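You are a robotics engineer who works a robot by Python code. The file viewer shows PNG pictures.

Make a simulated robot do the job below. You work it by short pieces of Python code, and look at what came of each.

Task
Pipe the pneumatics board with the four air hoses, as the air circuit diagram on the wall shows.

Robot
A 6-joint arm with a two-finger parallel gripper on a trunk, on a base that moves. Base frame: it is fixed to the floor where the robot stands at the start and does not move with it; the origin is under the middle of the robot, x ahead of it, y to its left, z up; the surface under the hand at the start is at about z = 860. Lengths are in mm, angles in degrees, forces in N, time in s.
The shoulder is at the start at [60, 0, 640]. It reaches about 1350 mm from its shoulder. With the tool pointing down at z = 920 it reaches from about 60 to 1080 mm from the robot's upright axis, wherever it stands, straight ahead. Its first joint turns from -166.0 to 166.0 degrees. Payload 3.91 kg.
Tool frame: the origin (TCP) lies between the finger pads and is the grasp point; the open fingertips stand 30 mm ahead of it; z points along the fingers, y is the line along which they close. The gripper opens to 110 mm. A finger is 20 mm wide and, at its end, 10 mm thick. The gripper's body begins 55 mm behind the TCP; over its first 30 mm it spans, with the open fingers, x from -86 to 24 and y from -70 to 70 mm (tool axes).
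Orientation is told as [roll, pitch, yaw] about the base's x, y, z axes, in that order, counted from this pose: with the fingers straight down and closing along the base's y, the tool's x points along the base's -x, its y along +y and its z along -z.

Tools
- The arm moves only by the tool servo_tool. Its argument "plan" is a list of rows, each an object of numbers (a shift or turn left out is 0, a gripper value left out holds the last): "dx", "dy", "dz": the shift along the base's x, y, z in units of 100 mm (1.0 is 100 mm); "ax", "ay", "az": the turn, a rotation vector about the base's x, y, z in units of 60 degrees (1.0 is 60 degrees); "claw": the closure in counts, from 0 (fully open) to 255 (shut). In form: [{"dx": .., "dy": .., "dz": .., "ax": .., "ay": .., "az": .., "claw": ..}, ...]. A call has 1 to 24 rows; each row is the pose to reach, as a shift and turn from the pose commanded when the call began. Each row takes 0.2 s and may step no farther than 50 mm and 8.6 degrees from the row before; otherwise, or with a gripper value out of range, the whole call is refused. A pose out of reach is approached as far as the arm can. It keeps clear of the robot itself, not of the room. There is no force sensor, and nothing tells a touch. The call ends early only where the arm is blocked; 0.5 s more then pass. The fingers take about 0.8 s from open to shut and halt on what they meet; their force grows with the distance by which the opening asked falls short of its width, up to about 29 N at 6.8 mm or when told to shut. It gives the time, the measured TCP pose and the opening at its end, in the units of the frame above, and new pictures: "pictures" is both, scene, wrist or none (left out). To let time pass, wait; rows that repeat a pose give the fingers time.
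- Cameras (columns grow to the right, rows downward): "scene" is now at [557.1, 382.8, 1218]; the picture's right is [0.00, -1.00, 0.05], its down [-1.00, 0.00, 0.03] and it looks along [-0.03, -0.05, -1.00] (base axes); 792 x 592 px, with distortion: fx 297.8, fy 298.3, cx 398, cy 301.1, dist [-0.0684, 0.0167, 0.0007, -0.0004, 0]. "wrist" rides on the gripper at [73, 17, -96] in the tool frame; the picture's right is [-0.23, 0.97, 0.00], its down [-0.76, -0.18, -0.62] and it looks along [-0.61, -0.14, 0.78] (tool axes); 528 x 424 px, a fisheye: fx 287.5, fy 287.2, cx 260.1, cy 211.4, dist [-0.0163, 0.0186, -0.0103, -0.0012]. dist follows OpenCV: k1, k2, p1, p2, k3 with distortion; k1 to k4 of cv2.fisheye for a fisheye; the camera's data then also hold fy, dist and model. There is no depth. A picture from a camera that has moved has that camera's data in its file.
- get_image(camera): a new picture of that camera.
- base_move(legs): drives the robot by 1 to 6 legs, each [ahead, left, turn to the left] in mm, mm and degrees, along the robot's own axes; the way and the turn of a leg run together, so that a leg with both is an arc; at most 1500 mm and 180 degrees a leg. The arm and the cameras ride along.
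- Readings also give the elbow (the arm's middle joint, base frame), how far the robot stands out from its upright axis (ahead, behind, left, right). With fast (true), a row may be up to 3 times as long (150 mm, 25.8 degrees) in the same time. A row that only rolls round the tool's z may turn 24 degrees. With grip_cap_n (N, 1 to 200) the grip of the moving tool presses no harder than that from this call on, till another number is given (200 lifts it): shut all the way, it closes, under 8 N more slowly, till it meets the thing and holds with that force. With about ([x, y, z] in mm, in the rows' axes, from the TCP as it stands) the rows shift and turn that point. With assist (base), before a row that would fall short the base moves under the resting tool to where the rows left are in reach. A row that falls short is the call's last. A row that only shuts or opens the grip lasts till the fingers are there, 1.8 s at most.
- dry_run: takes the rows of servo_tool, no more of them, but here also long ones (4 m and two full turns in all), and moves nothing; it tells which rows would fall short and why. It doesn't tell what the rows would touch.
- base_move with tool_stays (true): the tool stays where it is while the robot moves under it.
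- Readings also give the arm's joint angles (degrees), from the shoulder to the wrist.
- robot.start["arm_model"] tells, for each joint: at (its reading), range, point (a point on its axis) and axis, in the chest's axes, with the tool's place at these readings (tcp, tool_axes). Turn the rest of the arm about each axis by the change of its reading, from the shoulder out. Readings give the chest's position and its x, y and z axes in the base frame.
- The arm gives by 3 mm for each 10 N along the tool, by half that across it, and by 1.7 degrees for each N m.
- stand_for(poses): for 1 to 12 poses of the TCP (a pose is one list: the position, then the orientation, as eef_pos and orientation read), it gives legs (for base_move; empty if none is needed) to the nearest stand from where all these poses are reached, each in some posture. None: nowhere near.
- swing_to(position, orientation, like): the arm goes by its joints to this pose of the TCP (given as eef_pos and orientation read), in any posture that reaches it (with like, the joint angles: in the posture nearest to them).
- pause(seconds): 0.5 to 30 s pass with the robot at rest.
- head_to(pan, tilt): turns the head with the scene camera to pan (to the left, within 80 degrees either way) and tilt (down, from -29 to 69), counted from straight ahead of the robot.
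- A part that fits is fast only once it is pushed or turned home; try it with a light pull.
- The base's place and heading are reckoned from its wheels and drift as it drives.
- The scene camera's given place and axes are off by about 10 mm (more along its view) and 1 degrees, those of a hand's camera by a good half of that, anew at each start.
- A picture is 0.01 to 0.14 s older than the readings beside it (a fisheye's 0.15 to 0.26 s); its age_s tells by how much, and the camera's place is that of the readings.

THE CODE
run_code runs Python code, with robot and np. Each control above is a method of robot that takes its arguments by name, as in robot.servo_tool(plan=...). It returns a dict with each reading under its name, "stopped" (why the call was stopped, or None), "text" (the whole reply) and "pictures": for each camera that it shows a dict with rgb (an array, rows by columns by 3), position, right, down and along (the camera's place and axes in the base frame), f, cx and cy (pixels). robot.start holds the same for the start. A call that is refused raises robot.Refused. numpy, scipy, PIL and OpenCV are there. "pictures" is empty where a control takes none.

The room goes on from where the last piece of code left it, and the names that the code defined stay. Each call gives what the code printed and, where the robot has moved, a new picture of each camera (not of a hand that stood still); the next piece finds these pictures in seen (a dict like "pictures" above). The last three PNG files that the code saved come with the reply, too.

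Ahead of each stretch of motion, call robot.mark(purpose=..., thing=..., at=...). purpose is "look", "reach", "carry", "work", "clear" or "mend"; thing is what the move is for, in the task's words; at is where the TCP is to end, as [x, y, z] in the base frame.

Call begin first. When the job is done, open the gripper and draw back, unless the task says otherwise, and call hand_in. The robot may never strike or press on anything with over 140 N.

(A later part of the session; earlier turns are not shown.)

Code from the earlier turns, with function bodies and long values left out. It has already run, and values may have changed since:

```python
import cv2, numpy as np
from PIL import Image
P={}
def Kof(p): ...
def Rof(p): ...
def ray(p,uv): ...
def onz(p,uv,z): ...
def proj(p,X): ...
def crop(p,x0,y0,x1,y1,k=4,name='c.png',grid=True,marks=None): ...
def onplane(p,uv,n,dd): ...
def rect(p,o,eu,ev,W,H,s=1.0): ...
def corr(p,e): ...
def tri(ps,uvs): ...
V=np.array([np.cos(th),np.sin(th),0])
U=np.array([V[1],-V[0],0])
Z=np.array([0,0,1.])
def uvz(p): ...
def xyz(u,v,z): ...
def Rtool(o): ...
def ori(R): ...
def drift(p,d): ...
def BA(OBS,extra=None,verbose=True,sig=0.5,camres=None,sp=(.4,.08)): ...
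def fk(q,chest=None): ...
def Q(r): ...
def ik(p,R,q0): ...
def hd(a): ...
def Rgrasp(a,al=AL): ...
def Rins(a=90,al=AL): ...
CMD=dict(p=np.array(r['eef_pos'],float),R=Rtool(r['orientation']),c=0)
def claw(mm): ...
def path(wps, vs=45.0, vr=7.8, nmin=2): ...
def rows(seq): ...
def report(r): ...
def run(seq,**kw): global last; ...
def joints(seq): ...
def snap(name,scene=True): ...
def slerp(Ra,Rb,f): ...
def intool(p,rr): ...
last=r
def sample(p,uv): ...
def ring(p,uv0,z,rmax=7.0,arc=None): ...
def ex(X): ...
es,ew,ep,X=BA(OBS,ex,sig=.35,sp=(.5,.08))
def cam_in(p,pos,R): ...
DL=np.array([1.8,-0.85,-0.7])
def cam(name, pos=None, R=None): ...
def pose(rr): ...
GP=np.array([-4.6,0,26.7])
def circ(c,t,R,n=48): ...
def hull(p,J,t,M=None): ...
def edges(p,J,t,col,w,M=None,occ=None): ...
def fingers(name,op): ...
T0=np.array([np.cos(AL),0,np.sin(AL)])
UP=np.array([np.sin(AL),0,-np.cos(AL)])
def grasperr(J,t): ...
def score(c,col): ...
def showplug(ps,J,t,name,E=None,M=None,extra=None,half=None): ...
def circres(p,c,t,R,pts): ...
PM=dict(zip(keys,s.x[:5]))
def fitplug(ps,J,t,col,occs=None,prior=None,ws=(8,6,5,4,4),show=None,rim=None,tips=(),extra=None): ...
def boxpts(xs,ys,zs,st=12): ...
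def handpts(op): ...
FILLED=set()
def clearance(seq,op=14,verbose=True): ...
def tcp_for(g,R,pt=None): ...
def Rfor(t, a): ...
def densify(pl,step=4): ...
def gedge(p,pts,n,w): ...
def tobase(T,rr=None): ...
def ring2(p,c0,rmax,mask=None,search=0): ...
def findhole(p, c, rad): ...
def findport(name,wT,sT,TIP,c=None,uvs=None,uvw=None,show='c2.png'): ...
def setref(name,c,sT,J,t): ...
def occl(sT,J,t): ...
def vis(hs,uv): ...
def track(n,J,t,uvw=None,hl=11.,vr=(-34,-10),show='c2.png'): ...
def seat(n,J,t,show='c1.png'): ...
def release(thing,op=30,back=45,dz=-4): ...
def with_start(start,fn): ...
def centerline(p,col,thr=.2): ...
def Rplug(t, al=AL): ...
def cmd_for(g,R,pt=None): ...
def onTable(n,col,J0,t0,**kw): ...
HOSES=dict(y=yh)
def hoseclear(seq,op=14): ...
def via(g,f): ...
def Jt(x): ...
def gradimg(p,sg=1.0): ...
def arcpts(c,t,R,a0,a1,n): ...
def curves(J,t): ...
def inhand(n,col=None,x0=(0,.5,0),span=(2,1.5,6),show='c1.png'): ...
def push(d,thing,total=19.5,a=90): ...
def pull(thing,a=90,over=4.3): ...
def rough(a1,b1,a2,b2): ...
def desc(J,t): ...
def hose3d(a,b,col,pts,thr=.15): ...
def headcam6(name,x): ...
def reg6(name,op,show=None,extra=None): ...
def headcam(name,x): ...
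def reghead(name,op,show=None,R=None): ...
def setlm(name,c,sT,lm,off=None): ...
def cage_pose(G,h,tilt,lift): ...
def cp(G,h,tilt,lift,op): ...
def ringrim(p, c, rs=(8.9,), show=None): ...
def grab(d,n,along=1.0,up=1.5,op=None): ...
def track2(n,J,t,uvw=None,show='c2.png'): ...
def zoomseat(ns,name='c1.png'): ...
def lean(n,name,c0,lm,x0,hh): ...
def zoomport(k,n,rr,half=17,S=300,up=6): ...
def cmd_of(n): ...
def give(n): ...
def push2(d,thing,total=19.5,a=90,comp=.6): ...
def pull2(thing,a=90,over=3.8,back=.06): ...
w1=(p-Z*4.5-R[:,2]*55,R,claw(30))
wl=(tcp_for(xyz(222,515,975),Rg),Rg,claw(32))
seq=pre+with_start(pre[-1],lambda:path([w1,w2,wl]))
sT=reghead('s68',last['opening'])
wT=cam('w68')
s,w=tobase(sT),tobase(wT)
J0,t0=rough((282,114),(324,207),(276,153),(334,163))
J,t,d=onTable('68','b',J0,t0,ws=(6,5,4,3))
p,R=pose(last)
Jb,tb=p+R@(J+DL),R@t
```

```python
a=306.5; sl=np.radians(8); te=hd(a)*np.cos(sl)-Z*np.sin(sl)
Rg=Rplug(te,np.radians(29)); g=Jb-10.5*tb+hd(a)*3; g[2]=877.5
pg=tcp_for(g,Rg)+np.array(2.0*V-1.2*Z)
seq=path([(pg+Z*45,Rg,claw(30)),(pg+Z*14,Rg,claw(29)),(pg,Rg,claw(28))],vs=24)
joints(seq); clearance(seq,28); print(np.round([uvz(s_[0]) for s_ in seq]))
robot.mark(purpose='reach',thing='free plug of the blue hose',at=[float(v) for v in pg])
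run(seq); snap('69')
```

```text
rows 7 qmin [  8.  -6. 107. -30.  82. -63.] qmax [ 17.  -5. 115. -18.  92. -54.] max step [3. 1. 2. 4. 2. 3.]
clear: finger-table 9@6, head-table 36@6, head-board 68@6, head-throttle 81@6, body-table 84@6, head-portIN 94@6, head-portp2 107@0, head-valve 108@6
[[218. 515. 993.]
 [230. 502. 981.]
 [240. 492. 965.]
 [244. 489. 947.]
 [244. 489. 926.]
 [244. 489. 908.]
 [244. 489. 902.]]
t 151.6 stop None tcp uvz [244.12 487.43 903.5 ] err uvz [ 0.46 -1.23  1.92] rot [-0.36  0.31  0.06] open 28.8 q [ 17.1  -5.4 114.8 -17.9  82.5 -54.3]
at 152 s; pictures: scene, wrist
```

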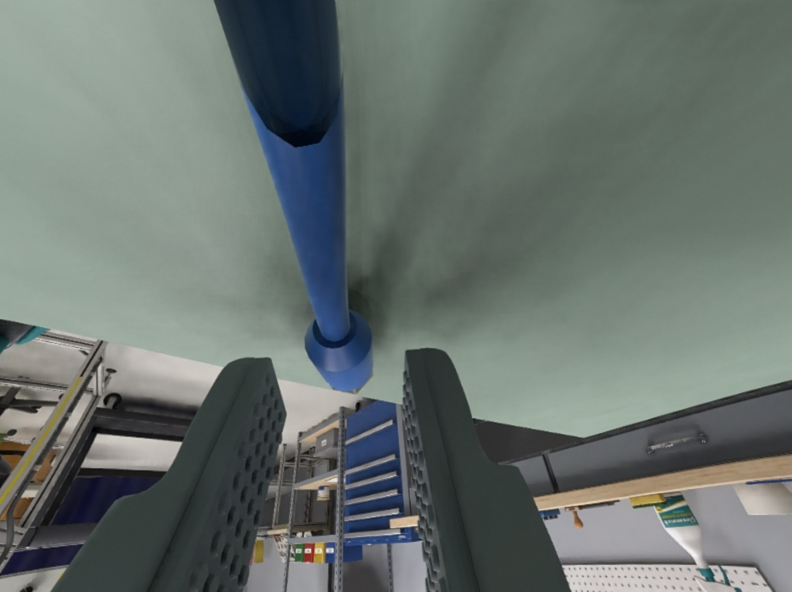

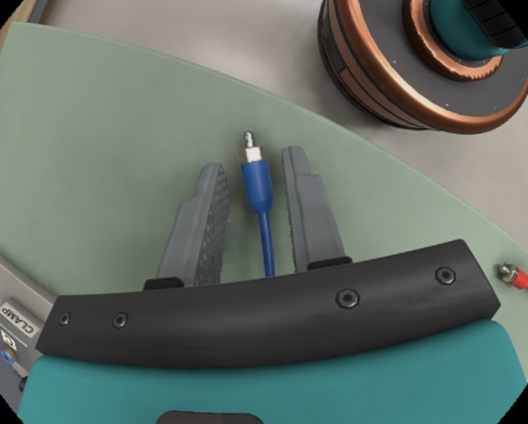

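```python
sT=reghead('s69',last['opening']); wT=cam('w69'); s,w=tobase(sT),tobase(wT)
J,t,d=onTable('69','b',Jb+hd(306.5)*1,tb,ws=(12,10,8,6,5,4))
p,R=pose(last); Jb,tb=p+R@(J+DL),R@t; desc(Jb,tb)
```

```text
head s69 [ 0.76 -0.4   0.02 -0.08] pred [ 1.04 -0.3   0.46] n 87 med 0.25
head s69 [ 0.76 -0.4   0.02 -0.08] pred [ 1.04 -0.3   0.46] n 87 med 0.25
fit b J [ 1.01 -0.5  37.39] t [0.855, 0.004, 0.519] n [86, 78] med 0.15
plug from grasp point: along -0.29, y -0.54, up -6.21; yaw 0.2 pitch -1.3
in base: J [254.42 475.36 870.28] t [ 33.36 -45.48 -10.13]
J [254.42 475.36 870.28] grasp [248.31 483.69 872.13] heading 306.3 pitch -10.2
at 152 s; pictures: c1.png
```

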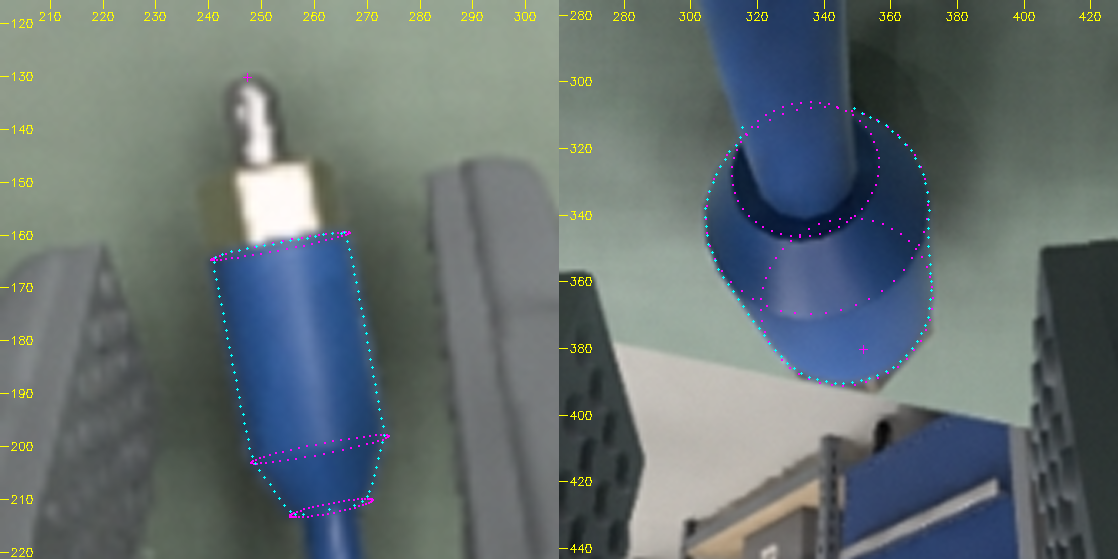

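```python
robot.mark(purpose='reach',thing='free plug of the blue hose',at=[float(v) for v in CMD['p']+CMD['R']@(d-1.5*T0-2.2*UP)])
J,t,wT,sT=grab(d,'70',along=1.5,up=2.2,op=22)
```

```text
t 153.1 stop None tcp uvz [242.97 490.47 895.2 ] err uvz [ 0.71 -0.99  1.65] rot [0.24 0.18 0.04] open 12.9 q [ 16.9  -5.  115.3 -17.7  81.3 -53.8]
head s70 [ 1.02 -0.29  0.29 -0.08] pred [ 1.05 -0.3   0.45] n 93 med 0.16
in hand: along 2.30 up 2.32 pitch -1.8 y 0.41 yaw 0.3 score 235 tip [22.06  0.55 40.42]
at 153 s; pictures: scene, wrist, c1.png
```

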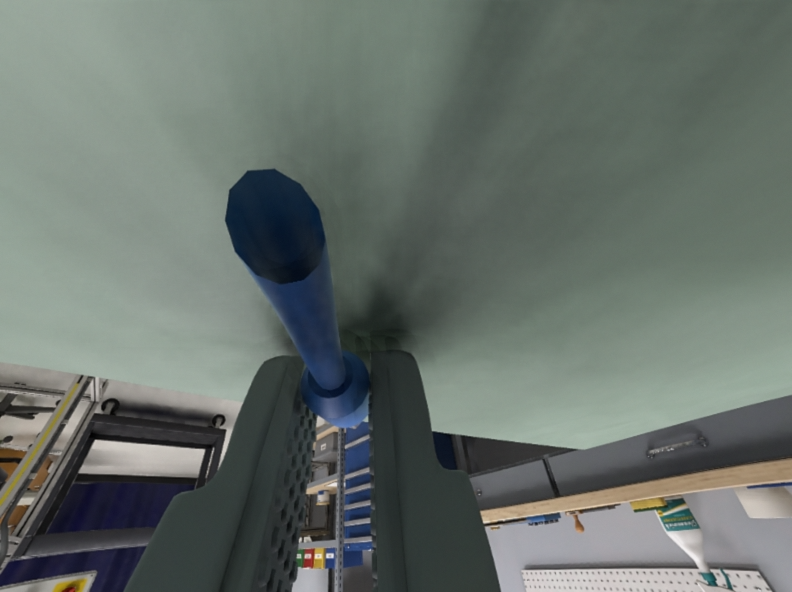

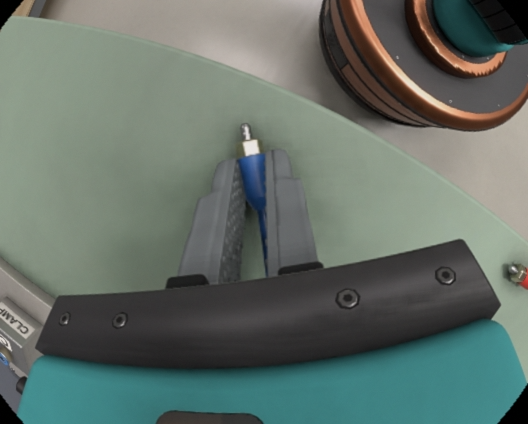

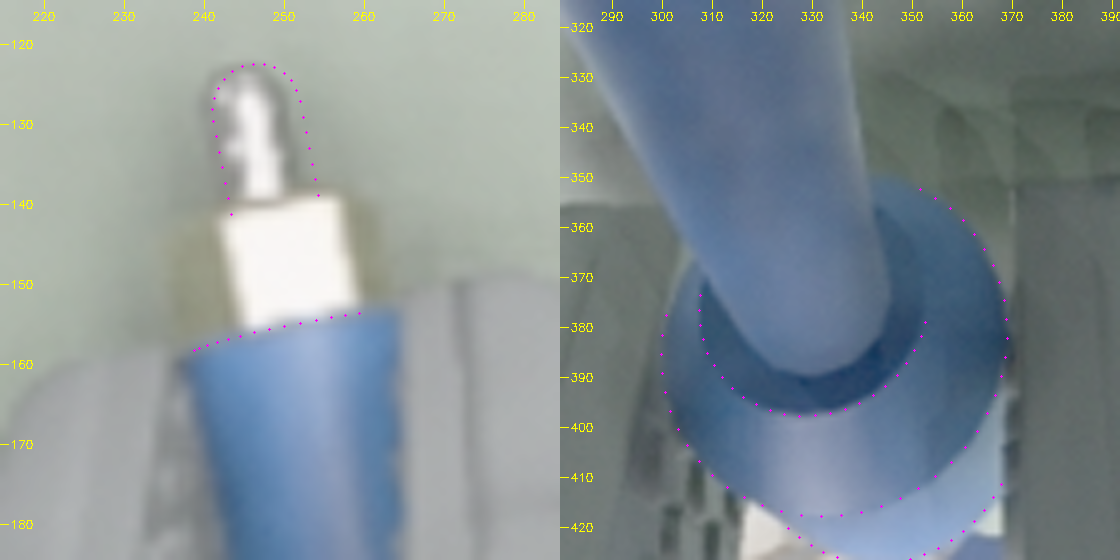

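```python
XG=[2.3,2.32,-1.7,.25,.3]; J,t=Jt(XG); TIP=J+PM['Lt']*t; AA_=104
Rg=CMD['R']; Ri=Rfor(t,AA_)
g0=uvz(CMD['p']+Rg@(GP+DL)); print(g0)
end=tcp_for(X['IN']+Z*27+hd(AA_)*6,Ri,TIP)
wps=[(CMD['p']+Z*22+hd(126)*4,Rg),via((232,520,945),.2),via((212,600,985),.6),via((198,690,985),.93),(end,Ri)]
seq=path(wps,vs=25,vr=6.5)
HOSES.pop('b',None)
q=joints(seq); clearance(seq); hoseclear(seq)
for s_ in seq[::3]+[seq[-1]]:
    b=s_[0]+s_[1]@(J-25*t+DL); print(np.round(uvz(b)),np.round(uvz(-s_[1]@t),2),'%.0f'%np.linalg.norm(b-X['p4']-Z*35))
```

```text
[246.93 486.58 868.27]
rows 16 qmin [ 16. -10. 108. -18.  37. -83.] qmax [ 23.  -5. 115.  64.  83. -53.] max step [1. 1. 2. 9. 5. 5.]
clear: finger-table 11@0, head-table 38@0, finger-portIN 43@15, finger-portfOUT 53@15, finger-throttle 54@15, body-portfOUT 64@15, head-board 66@0, wcam-table 77@15
hoses: head-g 18@15, body-g 40@15, finger-g 57@15, head-y 66@15, finger-y 98@15, body-y 107@15
[239. 497. 883.] [-0.58  0.79  0.19] 359
[227. 526. 950.] [-0.5   0.75  0.43] 325
[216. 567. 984.] [-0.37  0.62  0.69] 294
[207. 616. 998.] [-0.22  0.41  0.89] 264
[199. 678. 998.] [-0.07  0.14  0.99] 238
[195. 723. 980.] [-0.  0.  1.] 226
[195. 723. 980.] [-0.  0.  1.] 226
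at 153 s; pictures: none, as the robot has not moved
```

```python
AA_=100; Ri=Rfor(t,AA_)
end=tcp_for(X['IN']+Z*27+hd(AA_)*3,Ri,TIP)
wps=[(CMD['p']+Z*22+hd(126)*4,Rg),via((232,520,945),.2),via((212,600,985),.6),via((198,688,985),.93),(end,Ri)]
seq=path(wps,vs=25,vr=6.5); q=joints(seq); clearance(seq); hoseclear(seq)
robot.mark(purpose='carry',thing='blue hose plug to throttle IN',at=[float(v) for v in end])
run(seq); snap('71')
J2,t2,wT,sT=inhand('71',x0=(2.3,2.3,-1),span=(1.5,1.2,3))
c,d=findport('IN',wT,sT,TIP)
```

```text
rows 16 qmin [ 16. -10. 108. -18.  33. -79.] qmax [ 23.  -5. 116.  63.  83. -53.] max step [1. 1. 2. 9. 5. 6.]
clear: finger-table 11@0, head-table 38@0, finger-portIN 43@15, finger-throttle 54@15, finger-portfOUT 54@15, head-board 66@0, body-portfOUT 71@15, wcam-table 77@15
hoses: head-g 23@15, body-g 48@15, finger-g 58@15, head-y 66@15, finger-y 99@15, body-y 104@15
t 156.8 stop None tcp uvz [199.6 697.4 981. ] err uvz [ 0.65 -1.23  1.6 ] rot [-0.11  0.07 -0.01] open 12.8 q [ 21.   -6.  116.1  62.9  33.9 -79.3]
head s71 [ 1.29 -0.72 -1.04 -0.03] pred [ 1.42 -0.75 -0.98] n 93 med 0.24
in hand: along 2.06 up 2.44 pitch -0.8 y 0.15 yaw -0.3 score 217 tip [22.15  0.03 39.8 ]
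port IN [197.24 714.42 909.36] map [196.45 716.68 911.24] px [233.18  65.  ] [356.02 427.02] res [-0.34  0.04] [-0.43 -0.05] 4.7 16.6
port - tip (u,v,z) [  0.71  -3.9  -30.43]
at 157 s; pictures: scene, wrist, c1.png, c2.png
```

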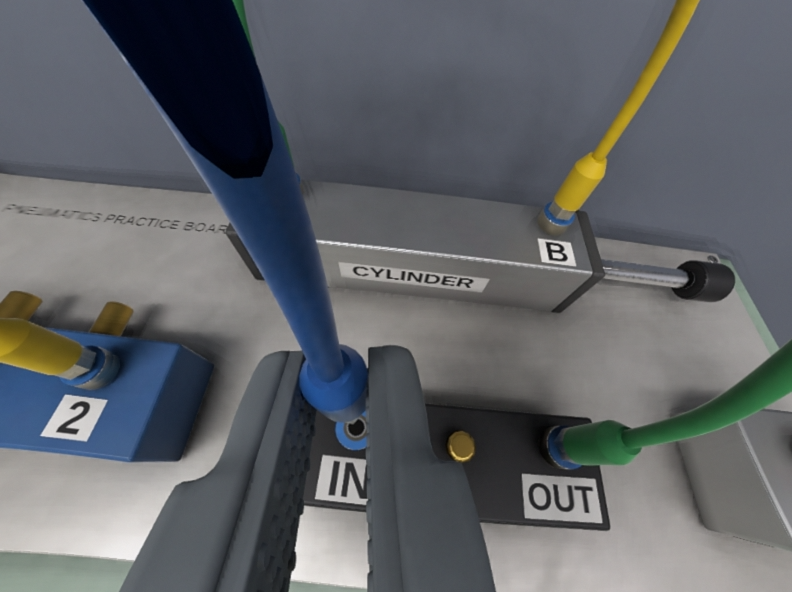

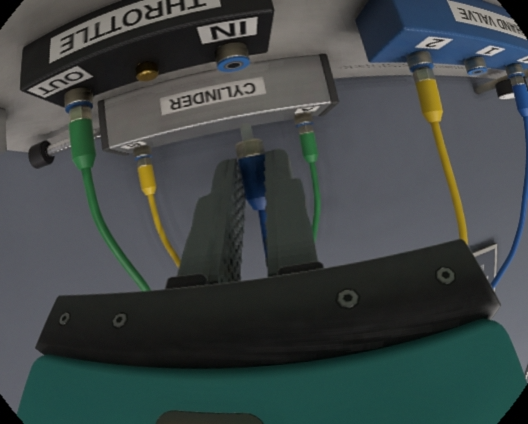

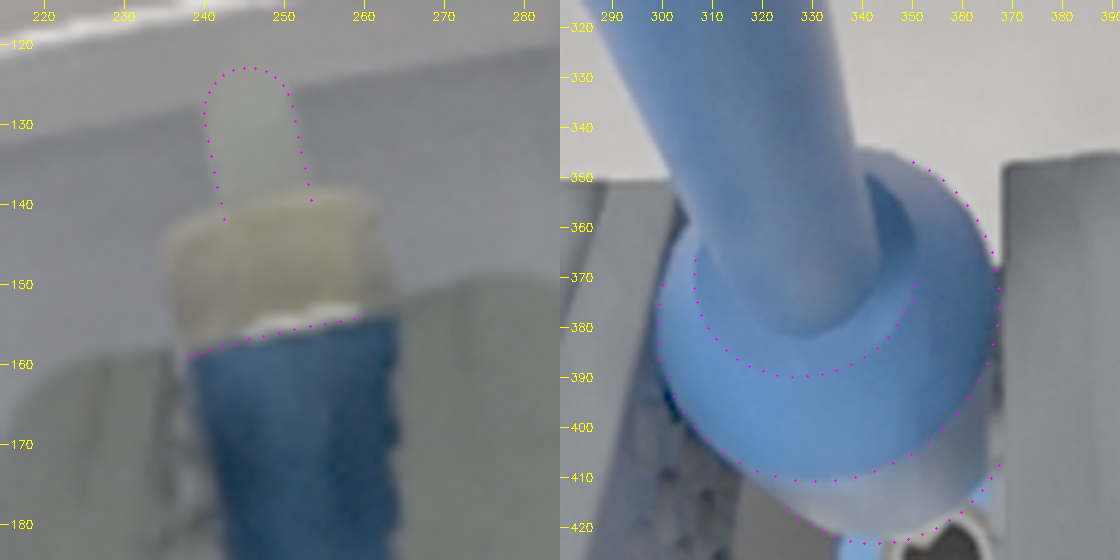

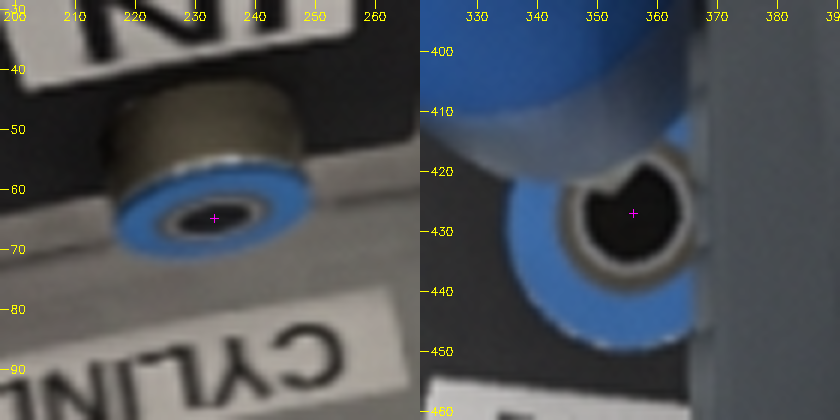

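```python
XG=[2.1,2.4,-1.6,.15,-.1]; J,t=Jt(XG); TIP=J+PM['Lt']*t
s,w=tobase(sT),tobase(wT); p,R=pose(last)
c=tri([w,s],[(232.6,65.0),(355.4,426.6)]); print(uvz(c),proj(w,c),proj(s,c)); d=c-(p+R@(TIP+DL)); print(uvz(d),'axis',uvz(R@t)*57.3)
setref('IN',c,sT,J,t)
R_=CMD['R']
seq=path([(CMD['p']+d*[1,1,0]-Z*13,R_),(CMD['p']+d+Z*3.5,R_)],vs=14)
robot.mark(purpose='carry',thing='blue hose plug to throttle IN',at=[float(v) for v in seq[-1][0]])
run(seq); snap('72'); d=track('72',J,t)
```

```text
[197.24 714.55 909.27] [232.81  64.98] [355.66 426.63]
[  0.4   -3.7  -30.73] axis [  0.34  -0.14 -57.3 ]
t 157.8 stop None tcp uvz [200.38 693.97 953.5 ] err uvz [ 1.03 -0.97  1.33] rot [-0.12  0.12  0.08] open 12.8 q [ 21.2  -5.4 118.4  67.   32.9 -84.3]
head s72 [ 1.28 -0.71 -1.05 -0.  ] pred [ 1.42 -0.75 -0.97] n 95 med 0.22
ncc 0.973, label-u mismatch -0.45, port moved in reading [ 0.29 -0.94 -2.58] px [242.52 111.57] 6.9
port - tip (u,v,z) [-0.02 -1.19 -5.81]
at 158 s; pictures: scene, wrist, c2.png
```

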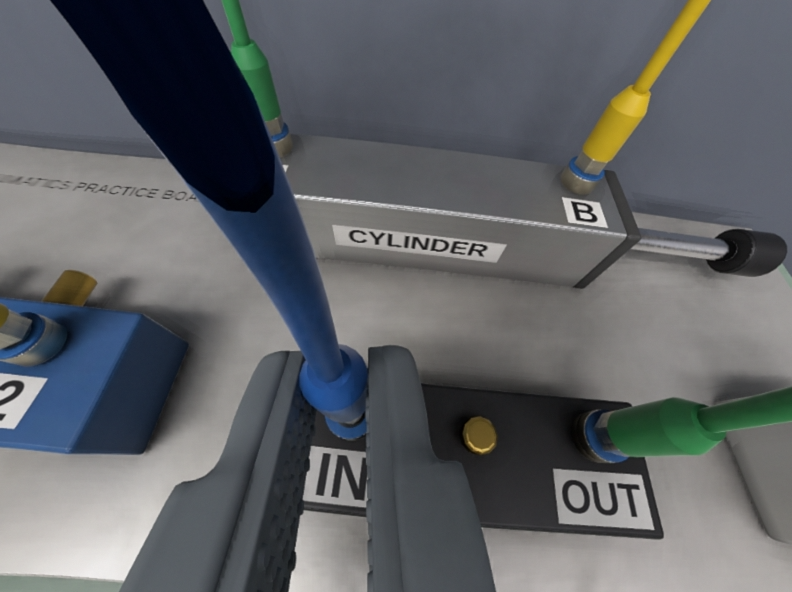

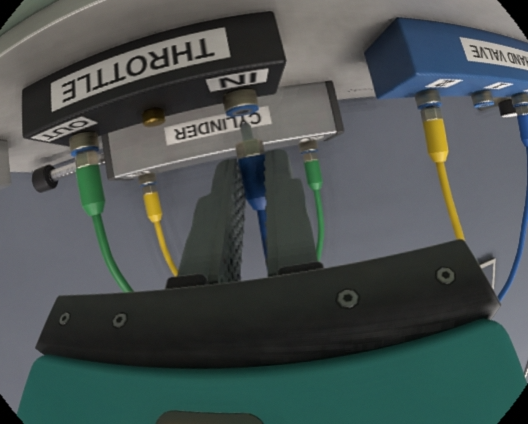

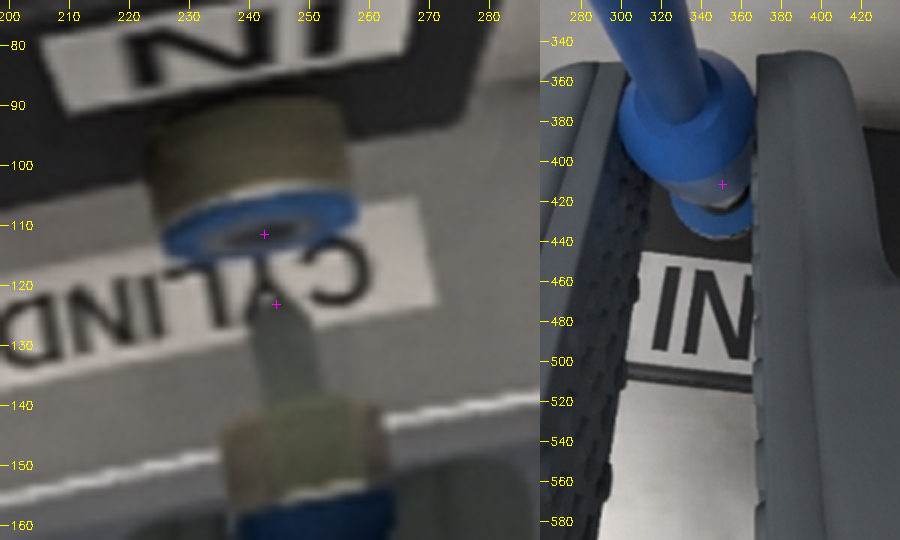

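```python
dd=d+0.25*U
push2(dd,'blue hose plug into throttle IN',total=19.5,a=AA_)
snap('73'); print(give('73')); zoomseat(['65','73']); seat('73',J,t,'c2.png')
```

```text
t 159.7 stop None tcp uvz [200.42 693.52 941.9 ] err uvz [ 0.94 -0.81 15.04] rot [ 1.52  0.06 -0.12] open 12.6 q [ 21.4  -5.  120.2  72.9  32.1 -90.5]
[15.04 14.71 13.33 12.98  1.5   1.68  1.45  0.56]
at 160 s; pictures: scene, wrist, c1.png, c2.png
```

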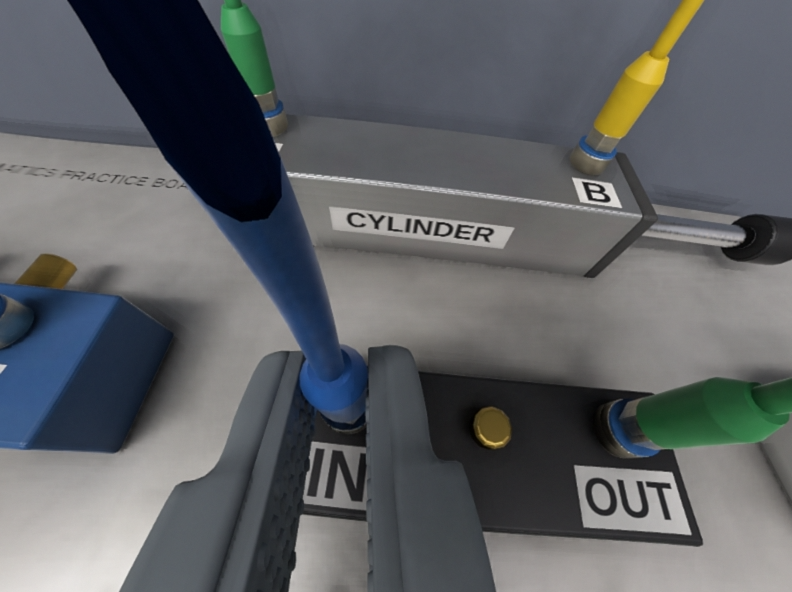

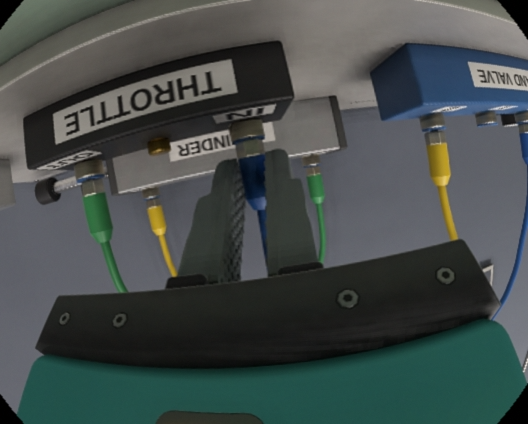

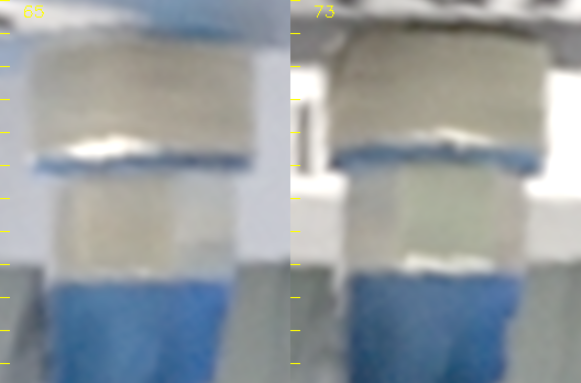

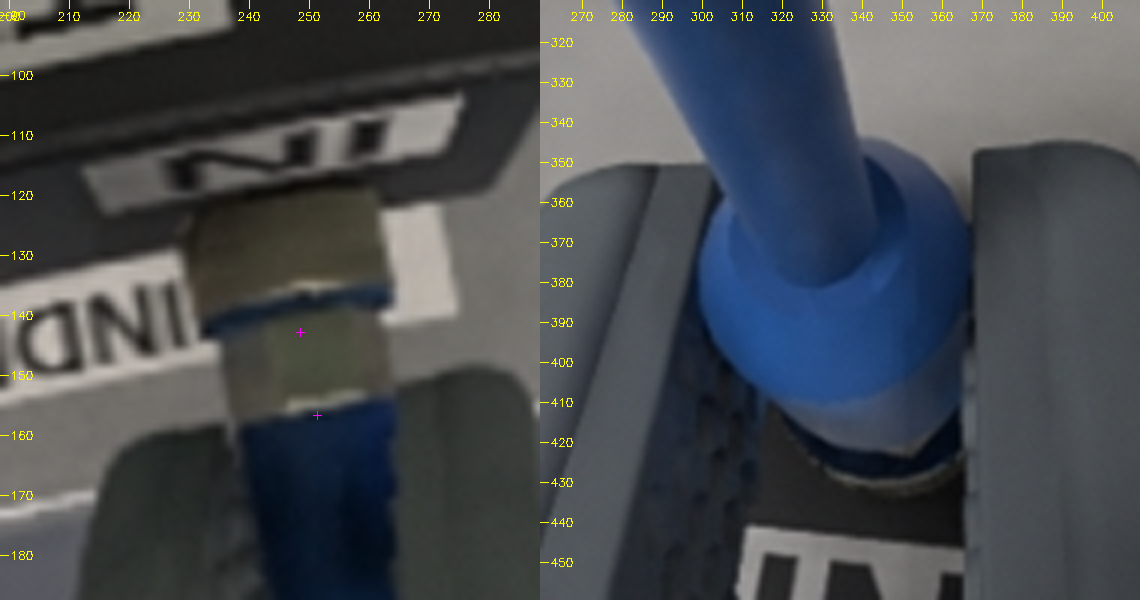

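```python
def pull3(thing,a,H,back=.06):
    p1=CMD['p']
    robot.mark(purpose='work',thing=thing,at=[float(v) for v in p1+Z*H])
    return run([(p1+Z*h-hd(a)*h*back,CMD['R'],255.) for h in (H*.38,H*.75,H)])
pull3('blue hose plug in throttle IN (light pull check)',AA_,15.8)
snap('74'); print(give('74'),give('72'),give('71')); zoomseat(['73','74']); seat('74',J,t,'c2.png')
```

```text
t 160.6 stop None tcp uvz [201.03 693.17 940.8 ] err uvz [ 1.38 -0.23 -1.86] rot [-0.31  0.03  0.19] open 12.7 q [ 21.2  -5.1 119.4  68.4  32.4 -86.1]
[-1.86  0.46  0.48 -2.97 -0.3  -0.13 -0.33  2.8 ] [ 1.33  2.04  3.5   1.65 -0.1   0.15  0.01  2.49] [ 1.6   1.22  2.67  0.28 -0.1   0.12  0.01  2.4 ]
at 161 s; pictures: scene, wrist, c1.png, c2.png
```

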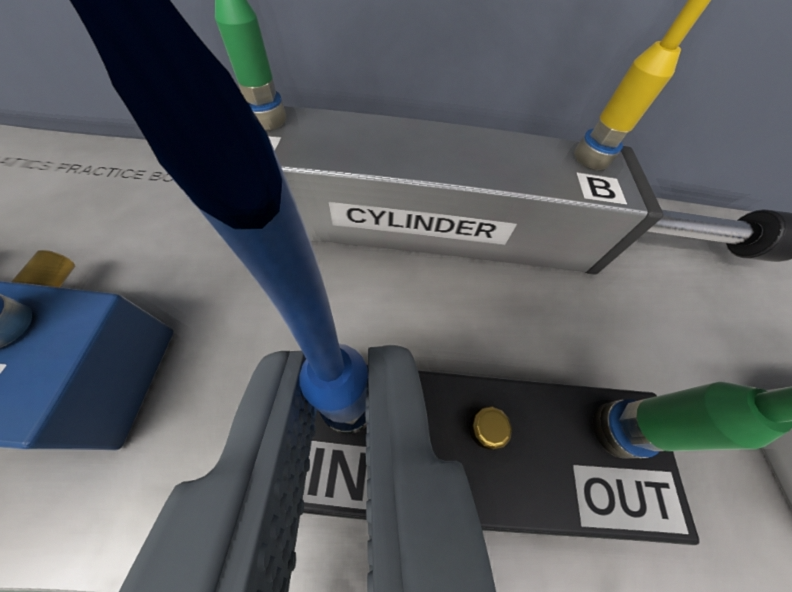

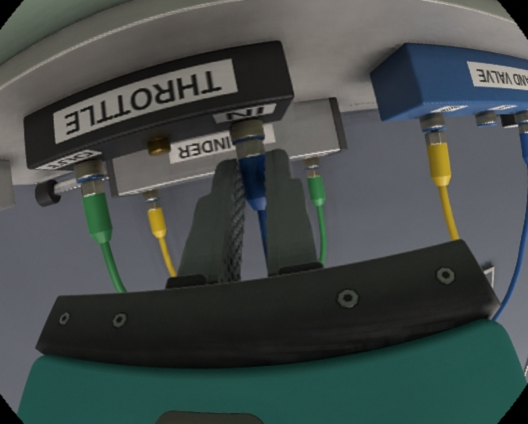

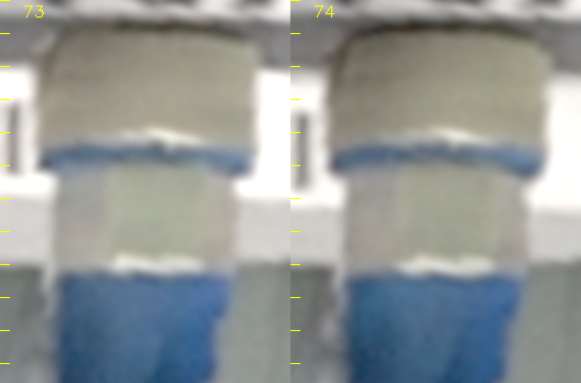

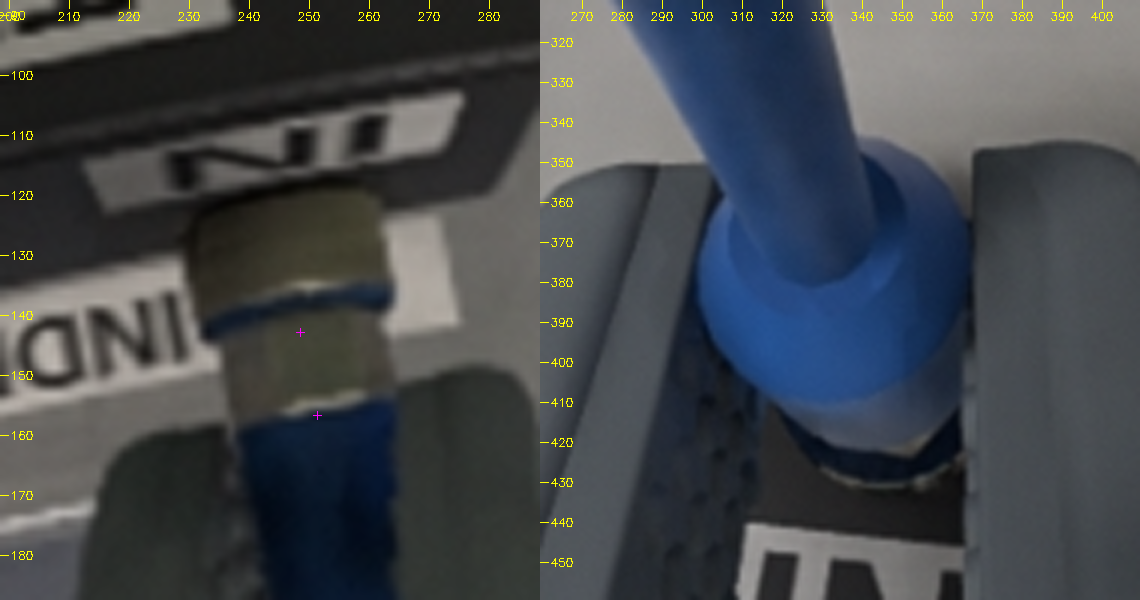

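```python
robot.mark(purpose='work',thing='blue hose plug in throttle IN (light pull check)',at=[float(v) for v in CMD['p']+Z*2])
run([(CMD['p']+Z*2.0-hd(AA_)*.2,CMD['R'],255.)])
snap('75'); print(give('75')); zoomseat(['73','74','75'])
```

```text
t 161.3 stop None tcp uvz [199.51 694.21 942.4 ] err uvz [-0.17  1.   -2.26] rot [-0.4  -0.04  0.11] open 12.7 q [ 21.2  -5.3 119.3  67.8  32.4 -85.5]
[-2.26  0.48  0.93 -2.58 -0.4  -0.23 -0.36  3.36]
at 161 s; pictures: scene, wrist, c1.png
```

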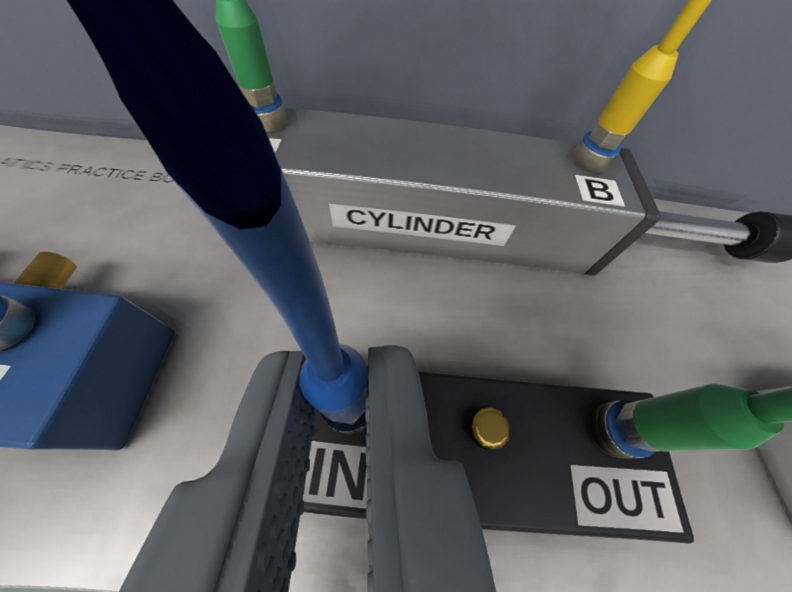

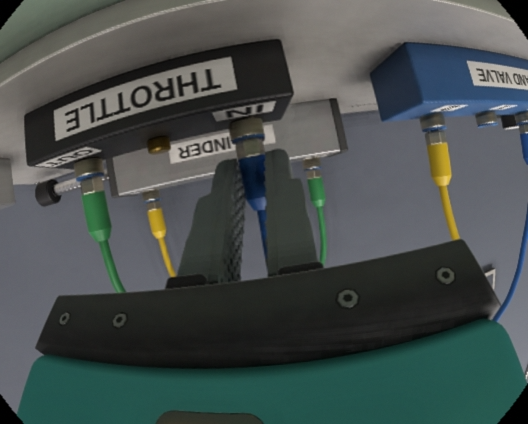

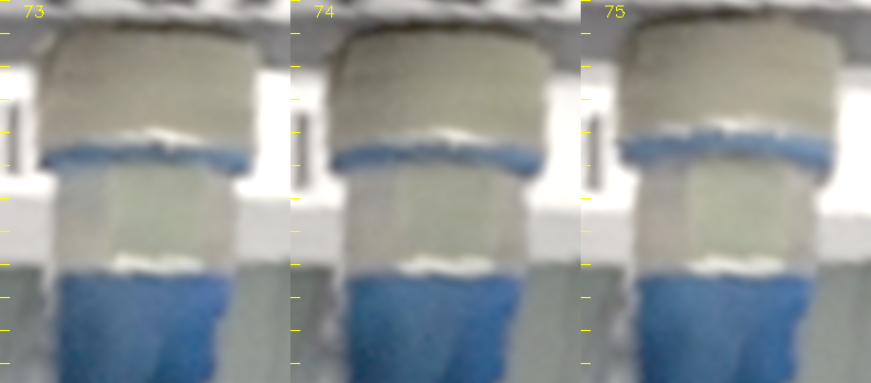

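```python
p1=CMD['p']; R_=CMD['R']
robot.mark(purpose='mend',thing='blue hose plug in throttle IN (press home again)',at=[float(v) for v in p1-Z*6])
run([(p1-Z*h+hd(AA_)*h*.06,R_,255.) for h in (5,10,14,16.5)])
snap('76'); print(give('76')); zoomseat(['73','75','76'])
```

```text
t 162.3 stop None tcp uvz [200.16 692.33 940.8 ] err uvz [ 0.65 -1.85 12.64] rot [ 1.51  0.11 -0.14] open 12.7 q [ 21.4  -5.1 120.2  72.7  32.  -90.4]
[12.64 13.42 12.84 11.53  1.5   1.64  1.58  0.74]
at 162 s; pictures: scene, wrist, c1.png
```

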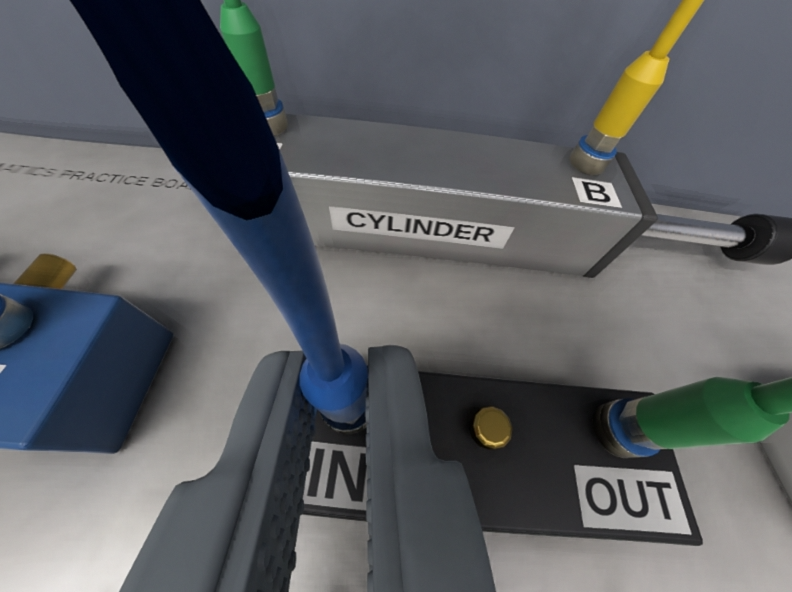

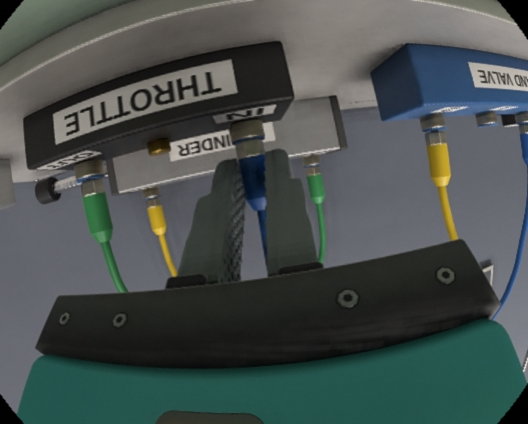

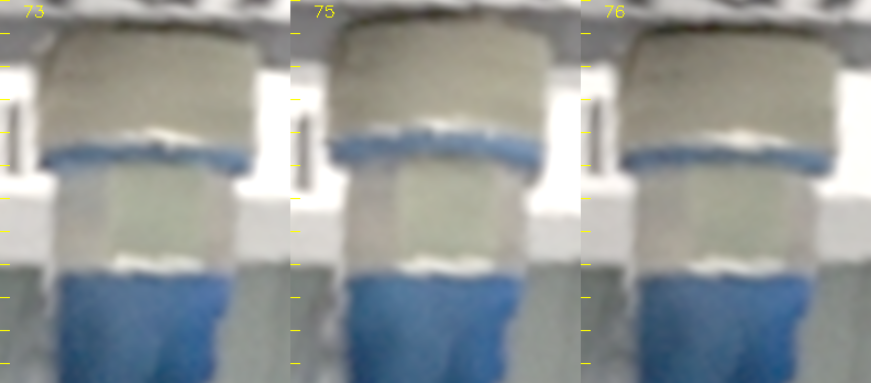

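```python
def avgw(n=6):
    ims=[robot.get_image(camera='wrist')['pictures']['wrist'] for i in range(n)]
    q=dict(ims[0]); q['rgb']=np.mean([i['rgb'].astype(float) for i in ims],0).round().astype(np.uint8); return q
P['w76a']=avgw()
w=tobase(cam('w76a'))
def portview(w,name,off=np.zeros(3),k=14,gam=.5,top=150):
    c=X[name]+off; h=(c-w['position'])*[1,1,0]; h/=np.linalg.norm(h); r=np.cross(h,Z)
    gx,gz=np.meshgrid(np.arange(-12,12,1/k),np.arange(22,-13,-1/k)); pts=c+gx.reshape(-1,1)*r+gz.reshape(-1,1)*Z
    im=sample(w,proj(w,pts)).reshape(gx.shape+(3,)); im=(np.clip(im/top,0,1)**gam*255).astype(np.uint8).copy()
    for z in range(-12,22,2): cv2.line(im,(0,int((22-z)*k)),(10 if z%10 else 20,int((22-z)*k)),(255,255,0),1)
    el=np.degrees(np.arctan2((w['position']-c)[2],np.linalg.norm((c-w['position'])[:2])))
    cv2.putText(im,'%s %.0f %.1f'%(name,np.linalg.norm(c-w['position']),el),(25,15),0,.5,(255,0,0),1); return im
Image.fromarray(np.hstack([portview(w,n,-2*Z-2*V,k=11) for n in ['IN','fOUT','p2','A','B']])).save('c1.png')
```

```text
at 162 s; pictures: c1.png
```

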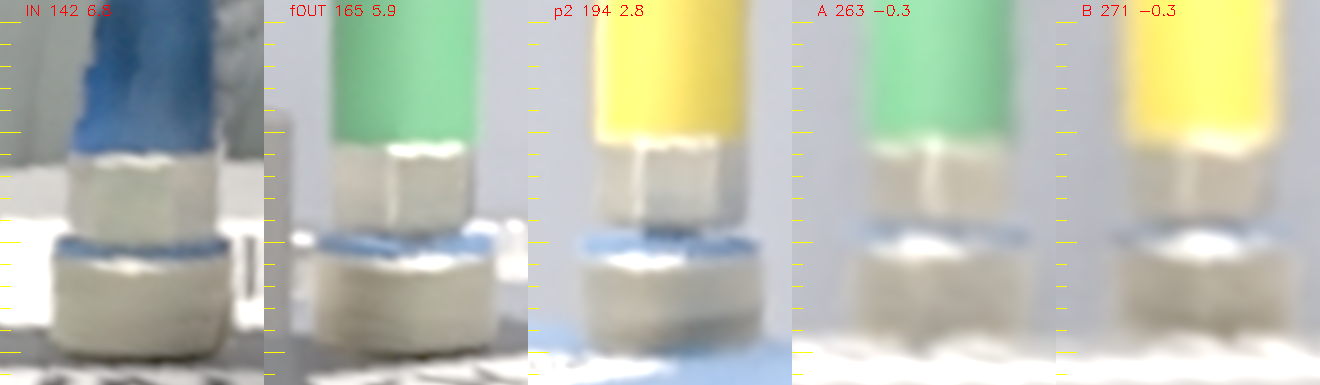

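```python
zoomseat(['14','15','29','30'],'c1.png'); zoomseat(['36','37','46','47'],'c2.png'); zoomseat(['65','67','76','75'],'c3.png')
```

```text
at 162 s; pictures: c1.png, c2.png, c3.png
```

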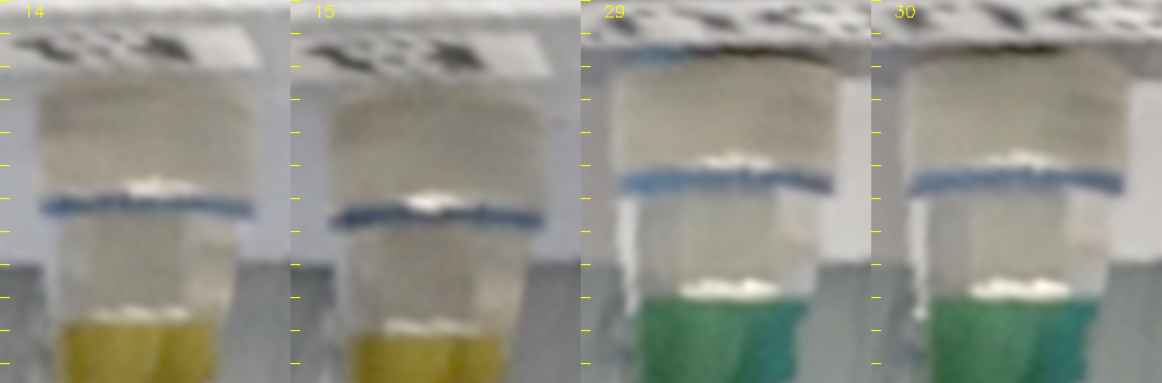

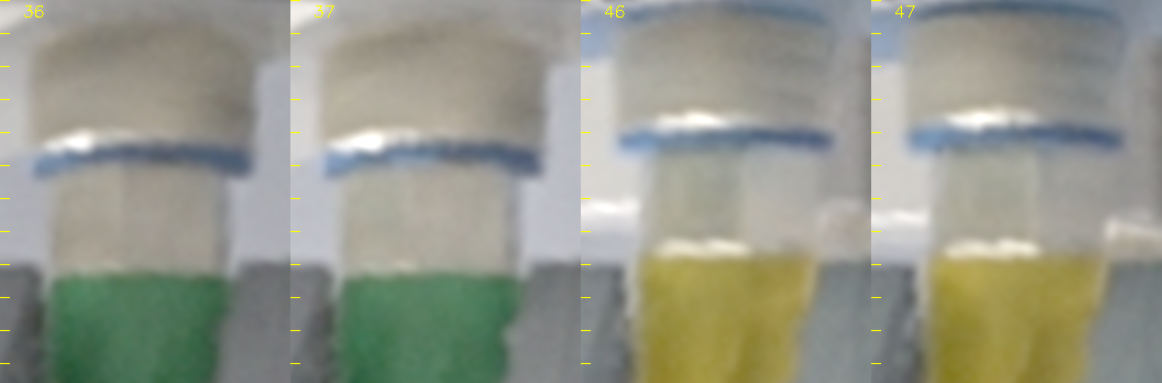

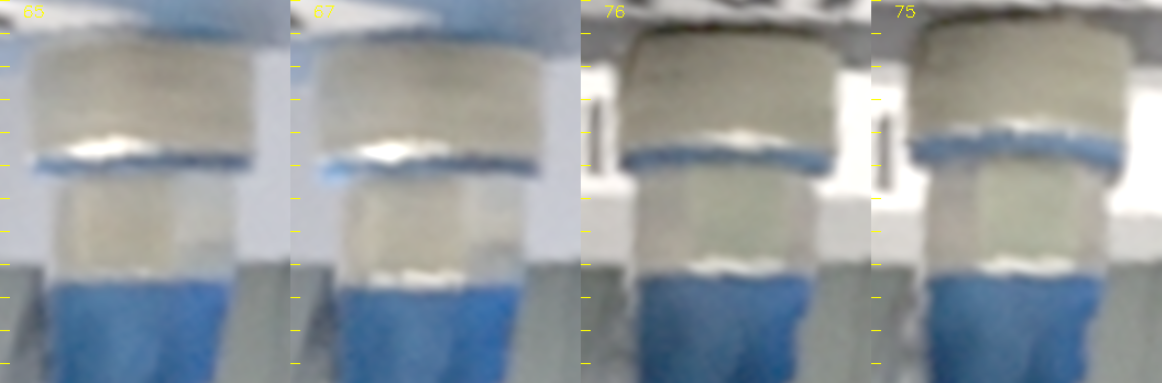

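```python
FILLED.add('IN')
p1=CMD['p']; R_=CMD['R']; pn=p1+Z*11.5-hd(AA_)*.7
w1=(pn-R_[:,2]*28,R_,claw(30))
robot.mark(purpose='clear',thing='blue hose plug in throttle IN',at=[float(v) for v in w1[0]])
pre=[(p1+Z*6,R_,255.),(pn,R_,255.),(pn,R_,claw(30)),(pn,R_,claw(30))]
seq=pre+[(pn-R_[:,2]*10,R_,claw(30)),w1]
run(seq); snap('77'); P['w77a']=avgw()
w=tobase(cam('w77a'))
Image.fromarray(np.hstack([portview(w,n,-2*Z-2*V,k=11) for n in ['IN','fOUT','p2','A','B']])).save('c1.png')
```

```text
t 164.2 stop None tcp uvz [203.33 670.07 955.3 ] err uvz [-0.36  0.05  0.92] rot [0.09 0.05 0.01] open 29.9 q [ 22.7  -7.5 120.3  67.2  34.1 -85.1]
at 164 s; pictures: scene, wrist, c1.png
```

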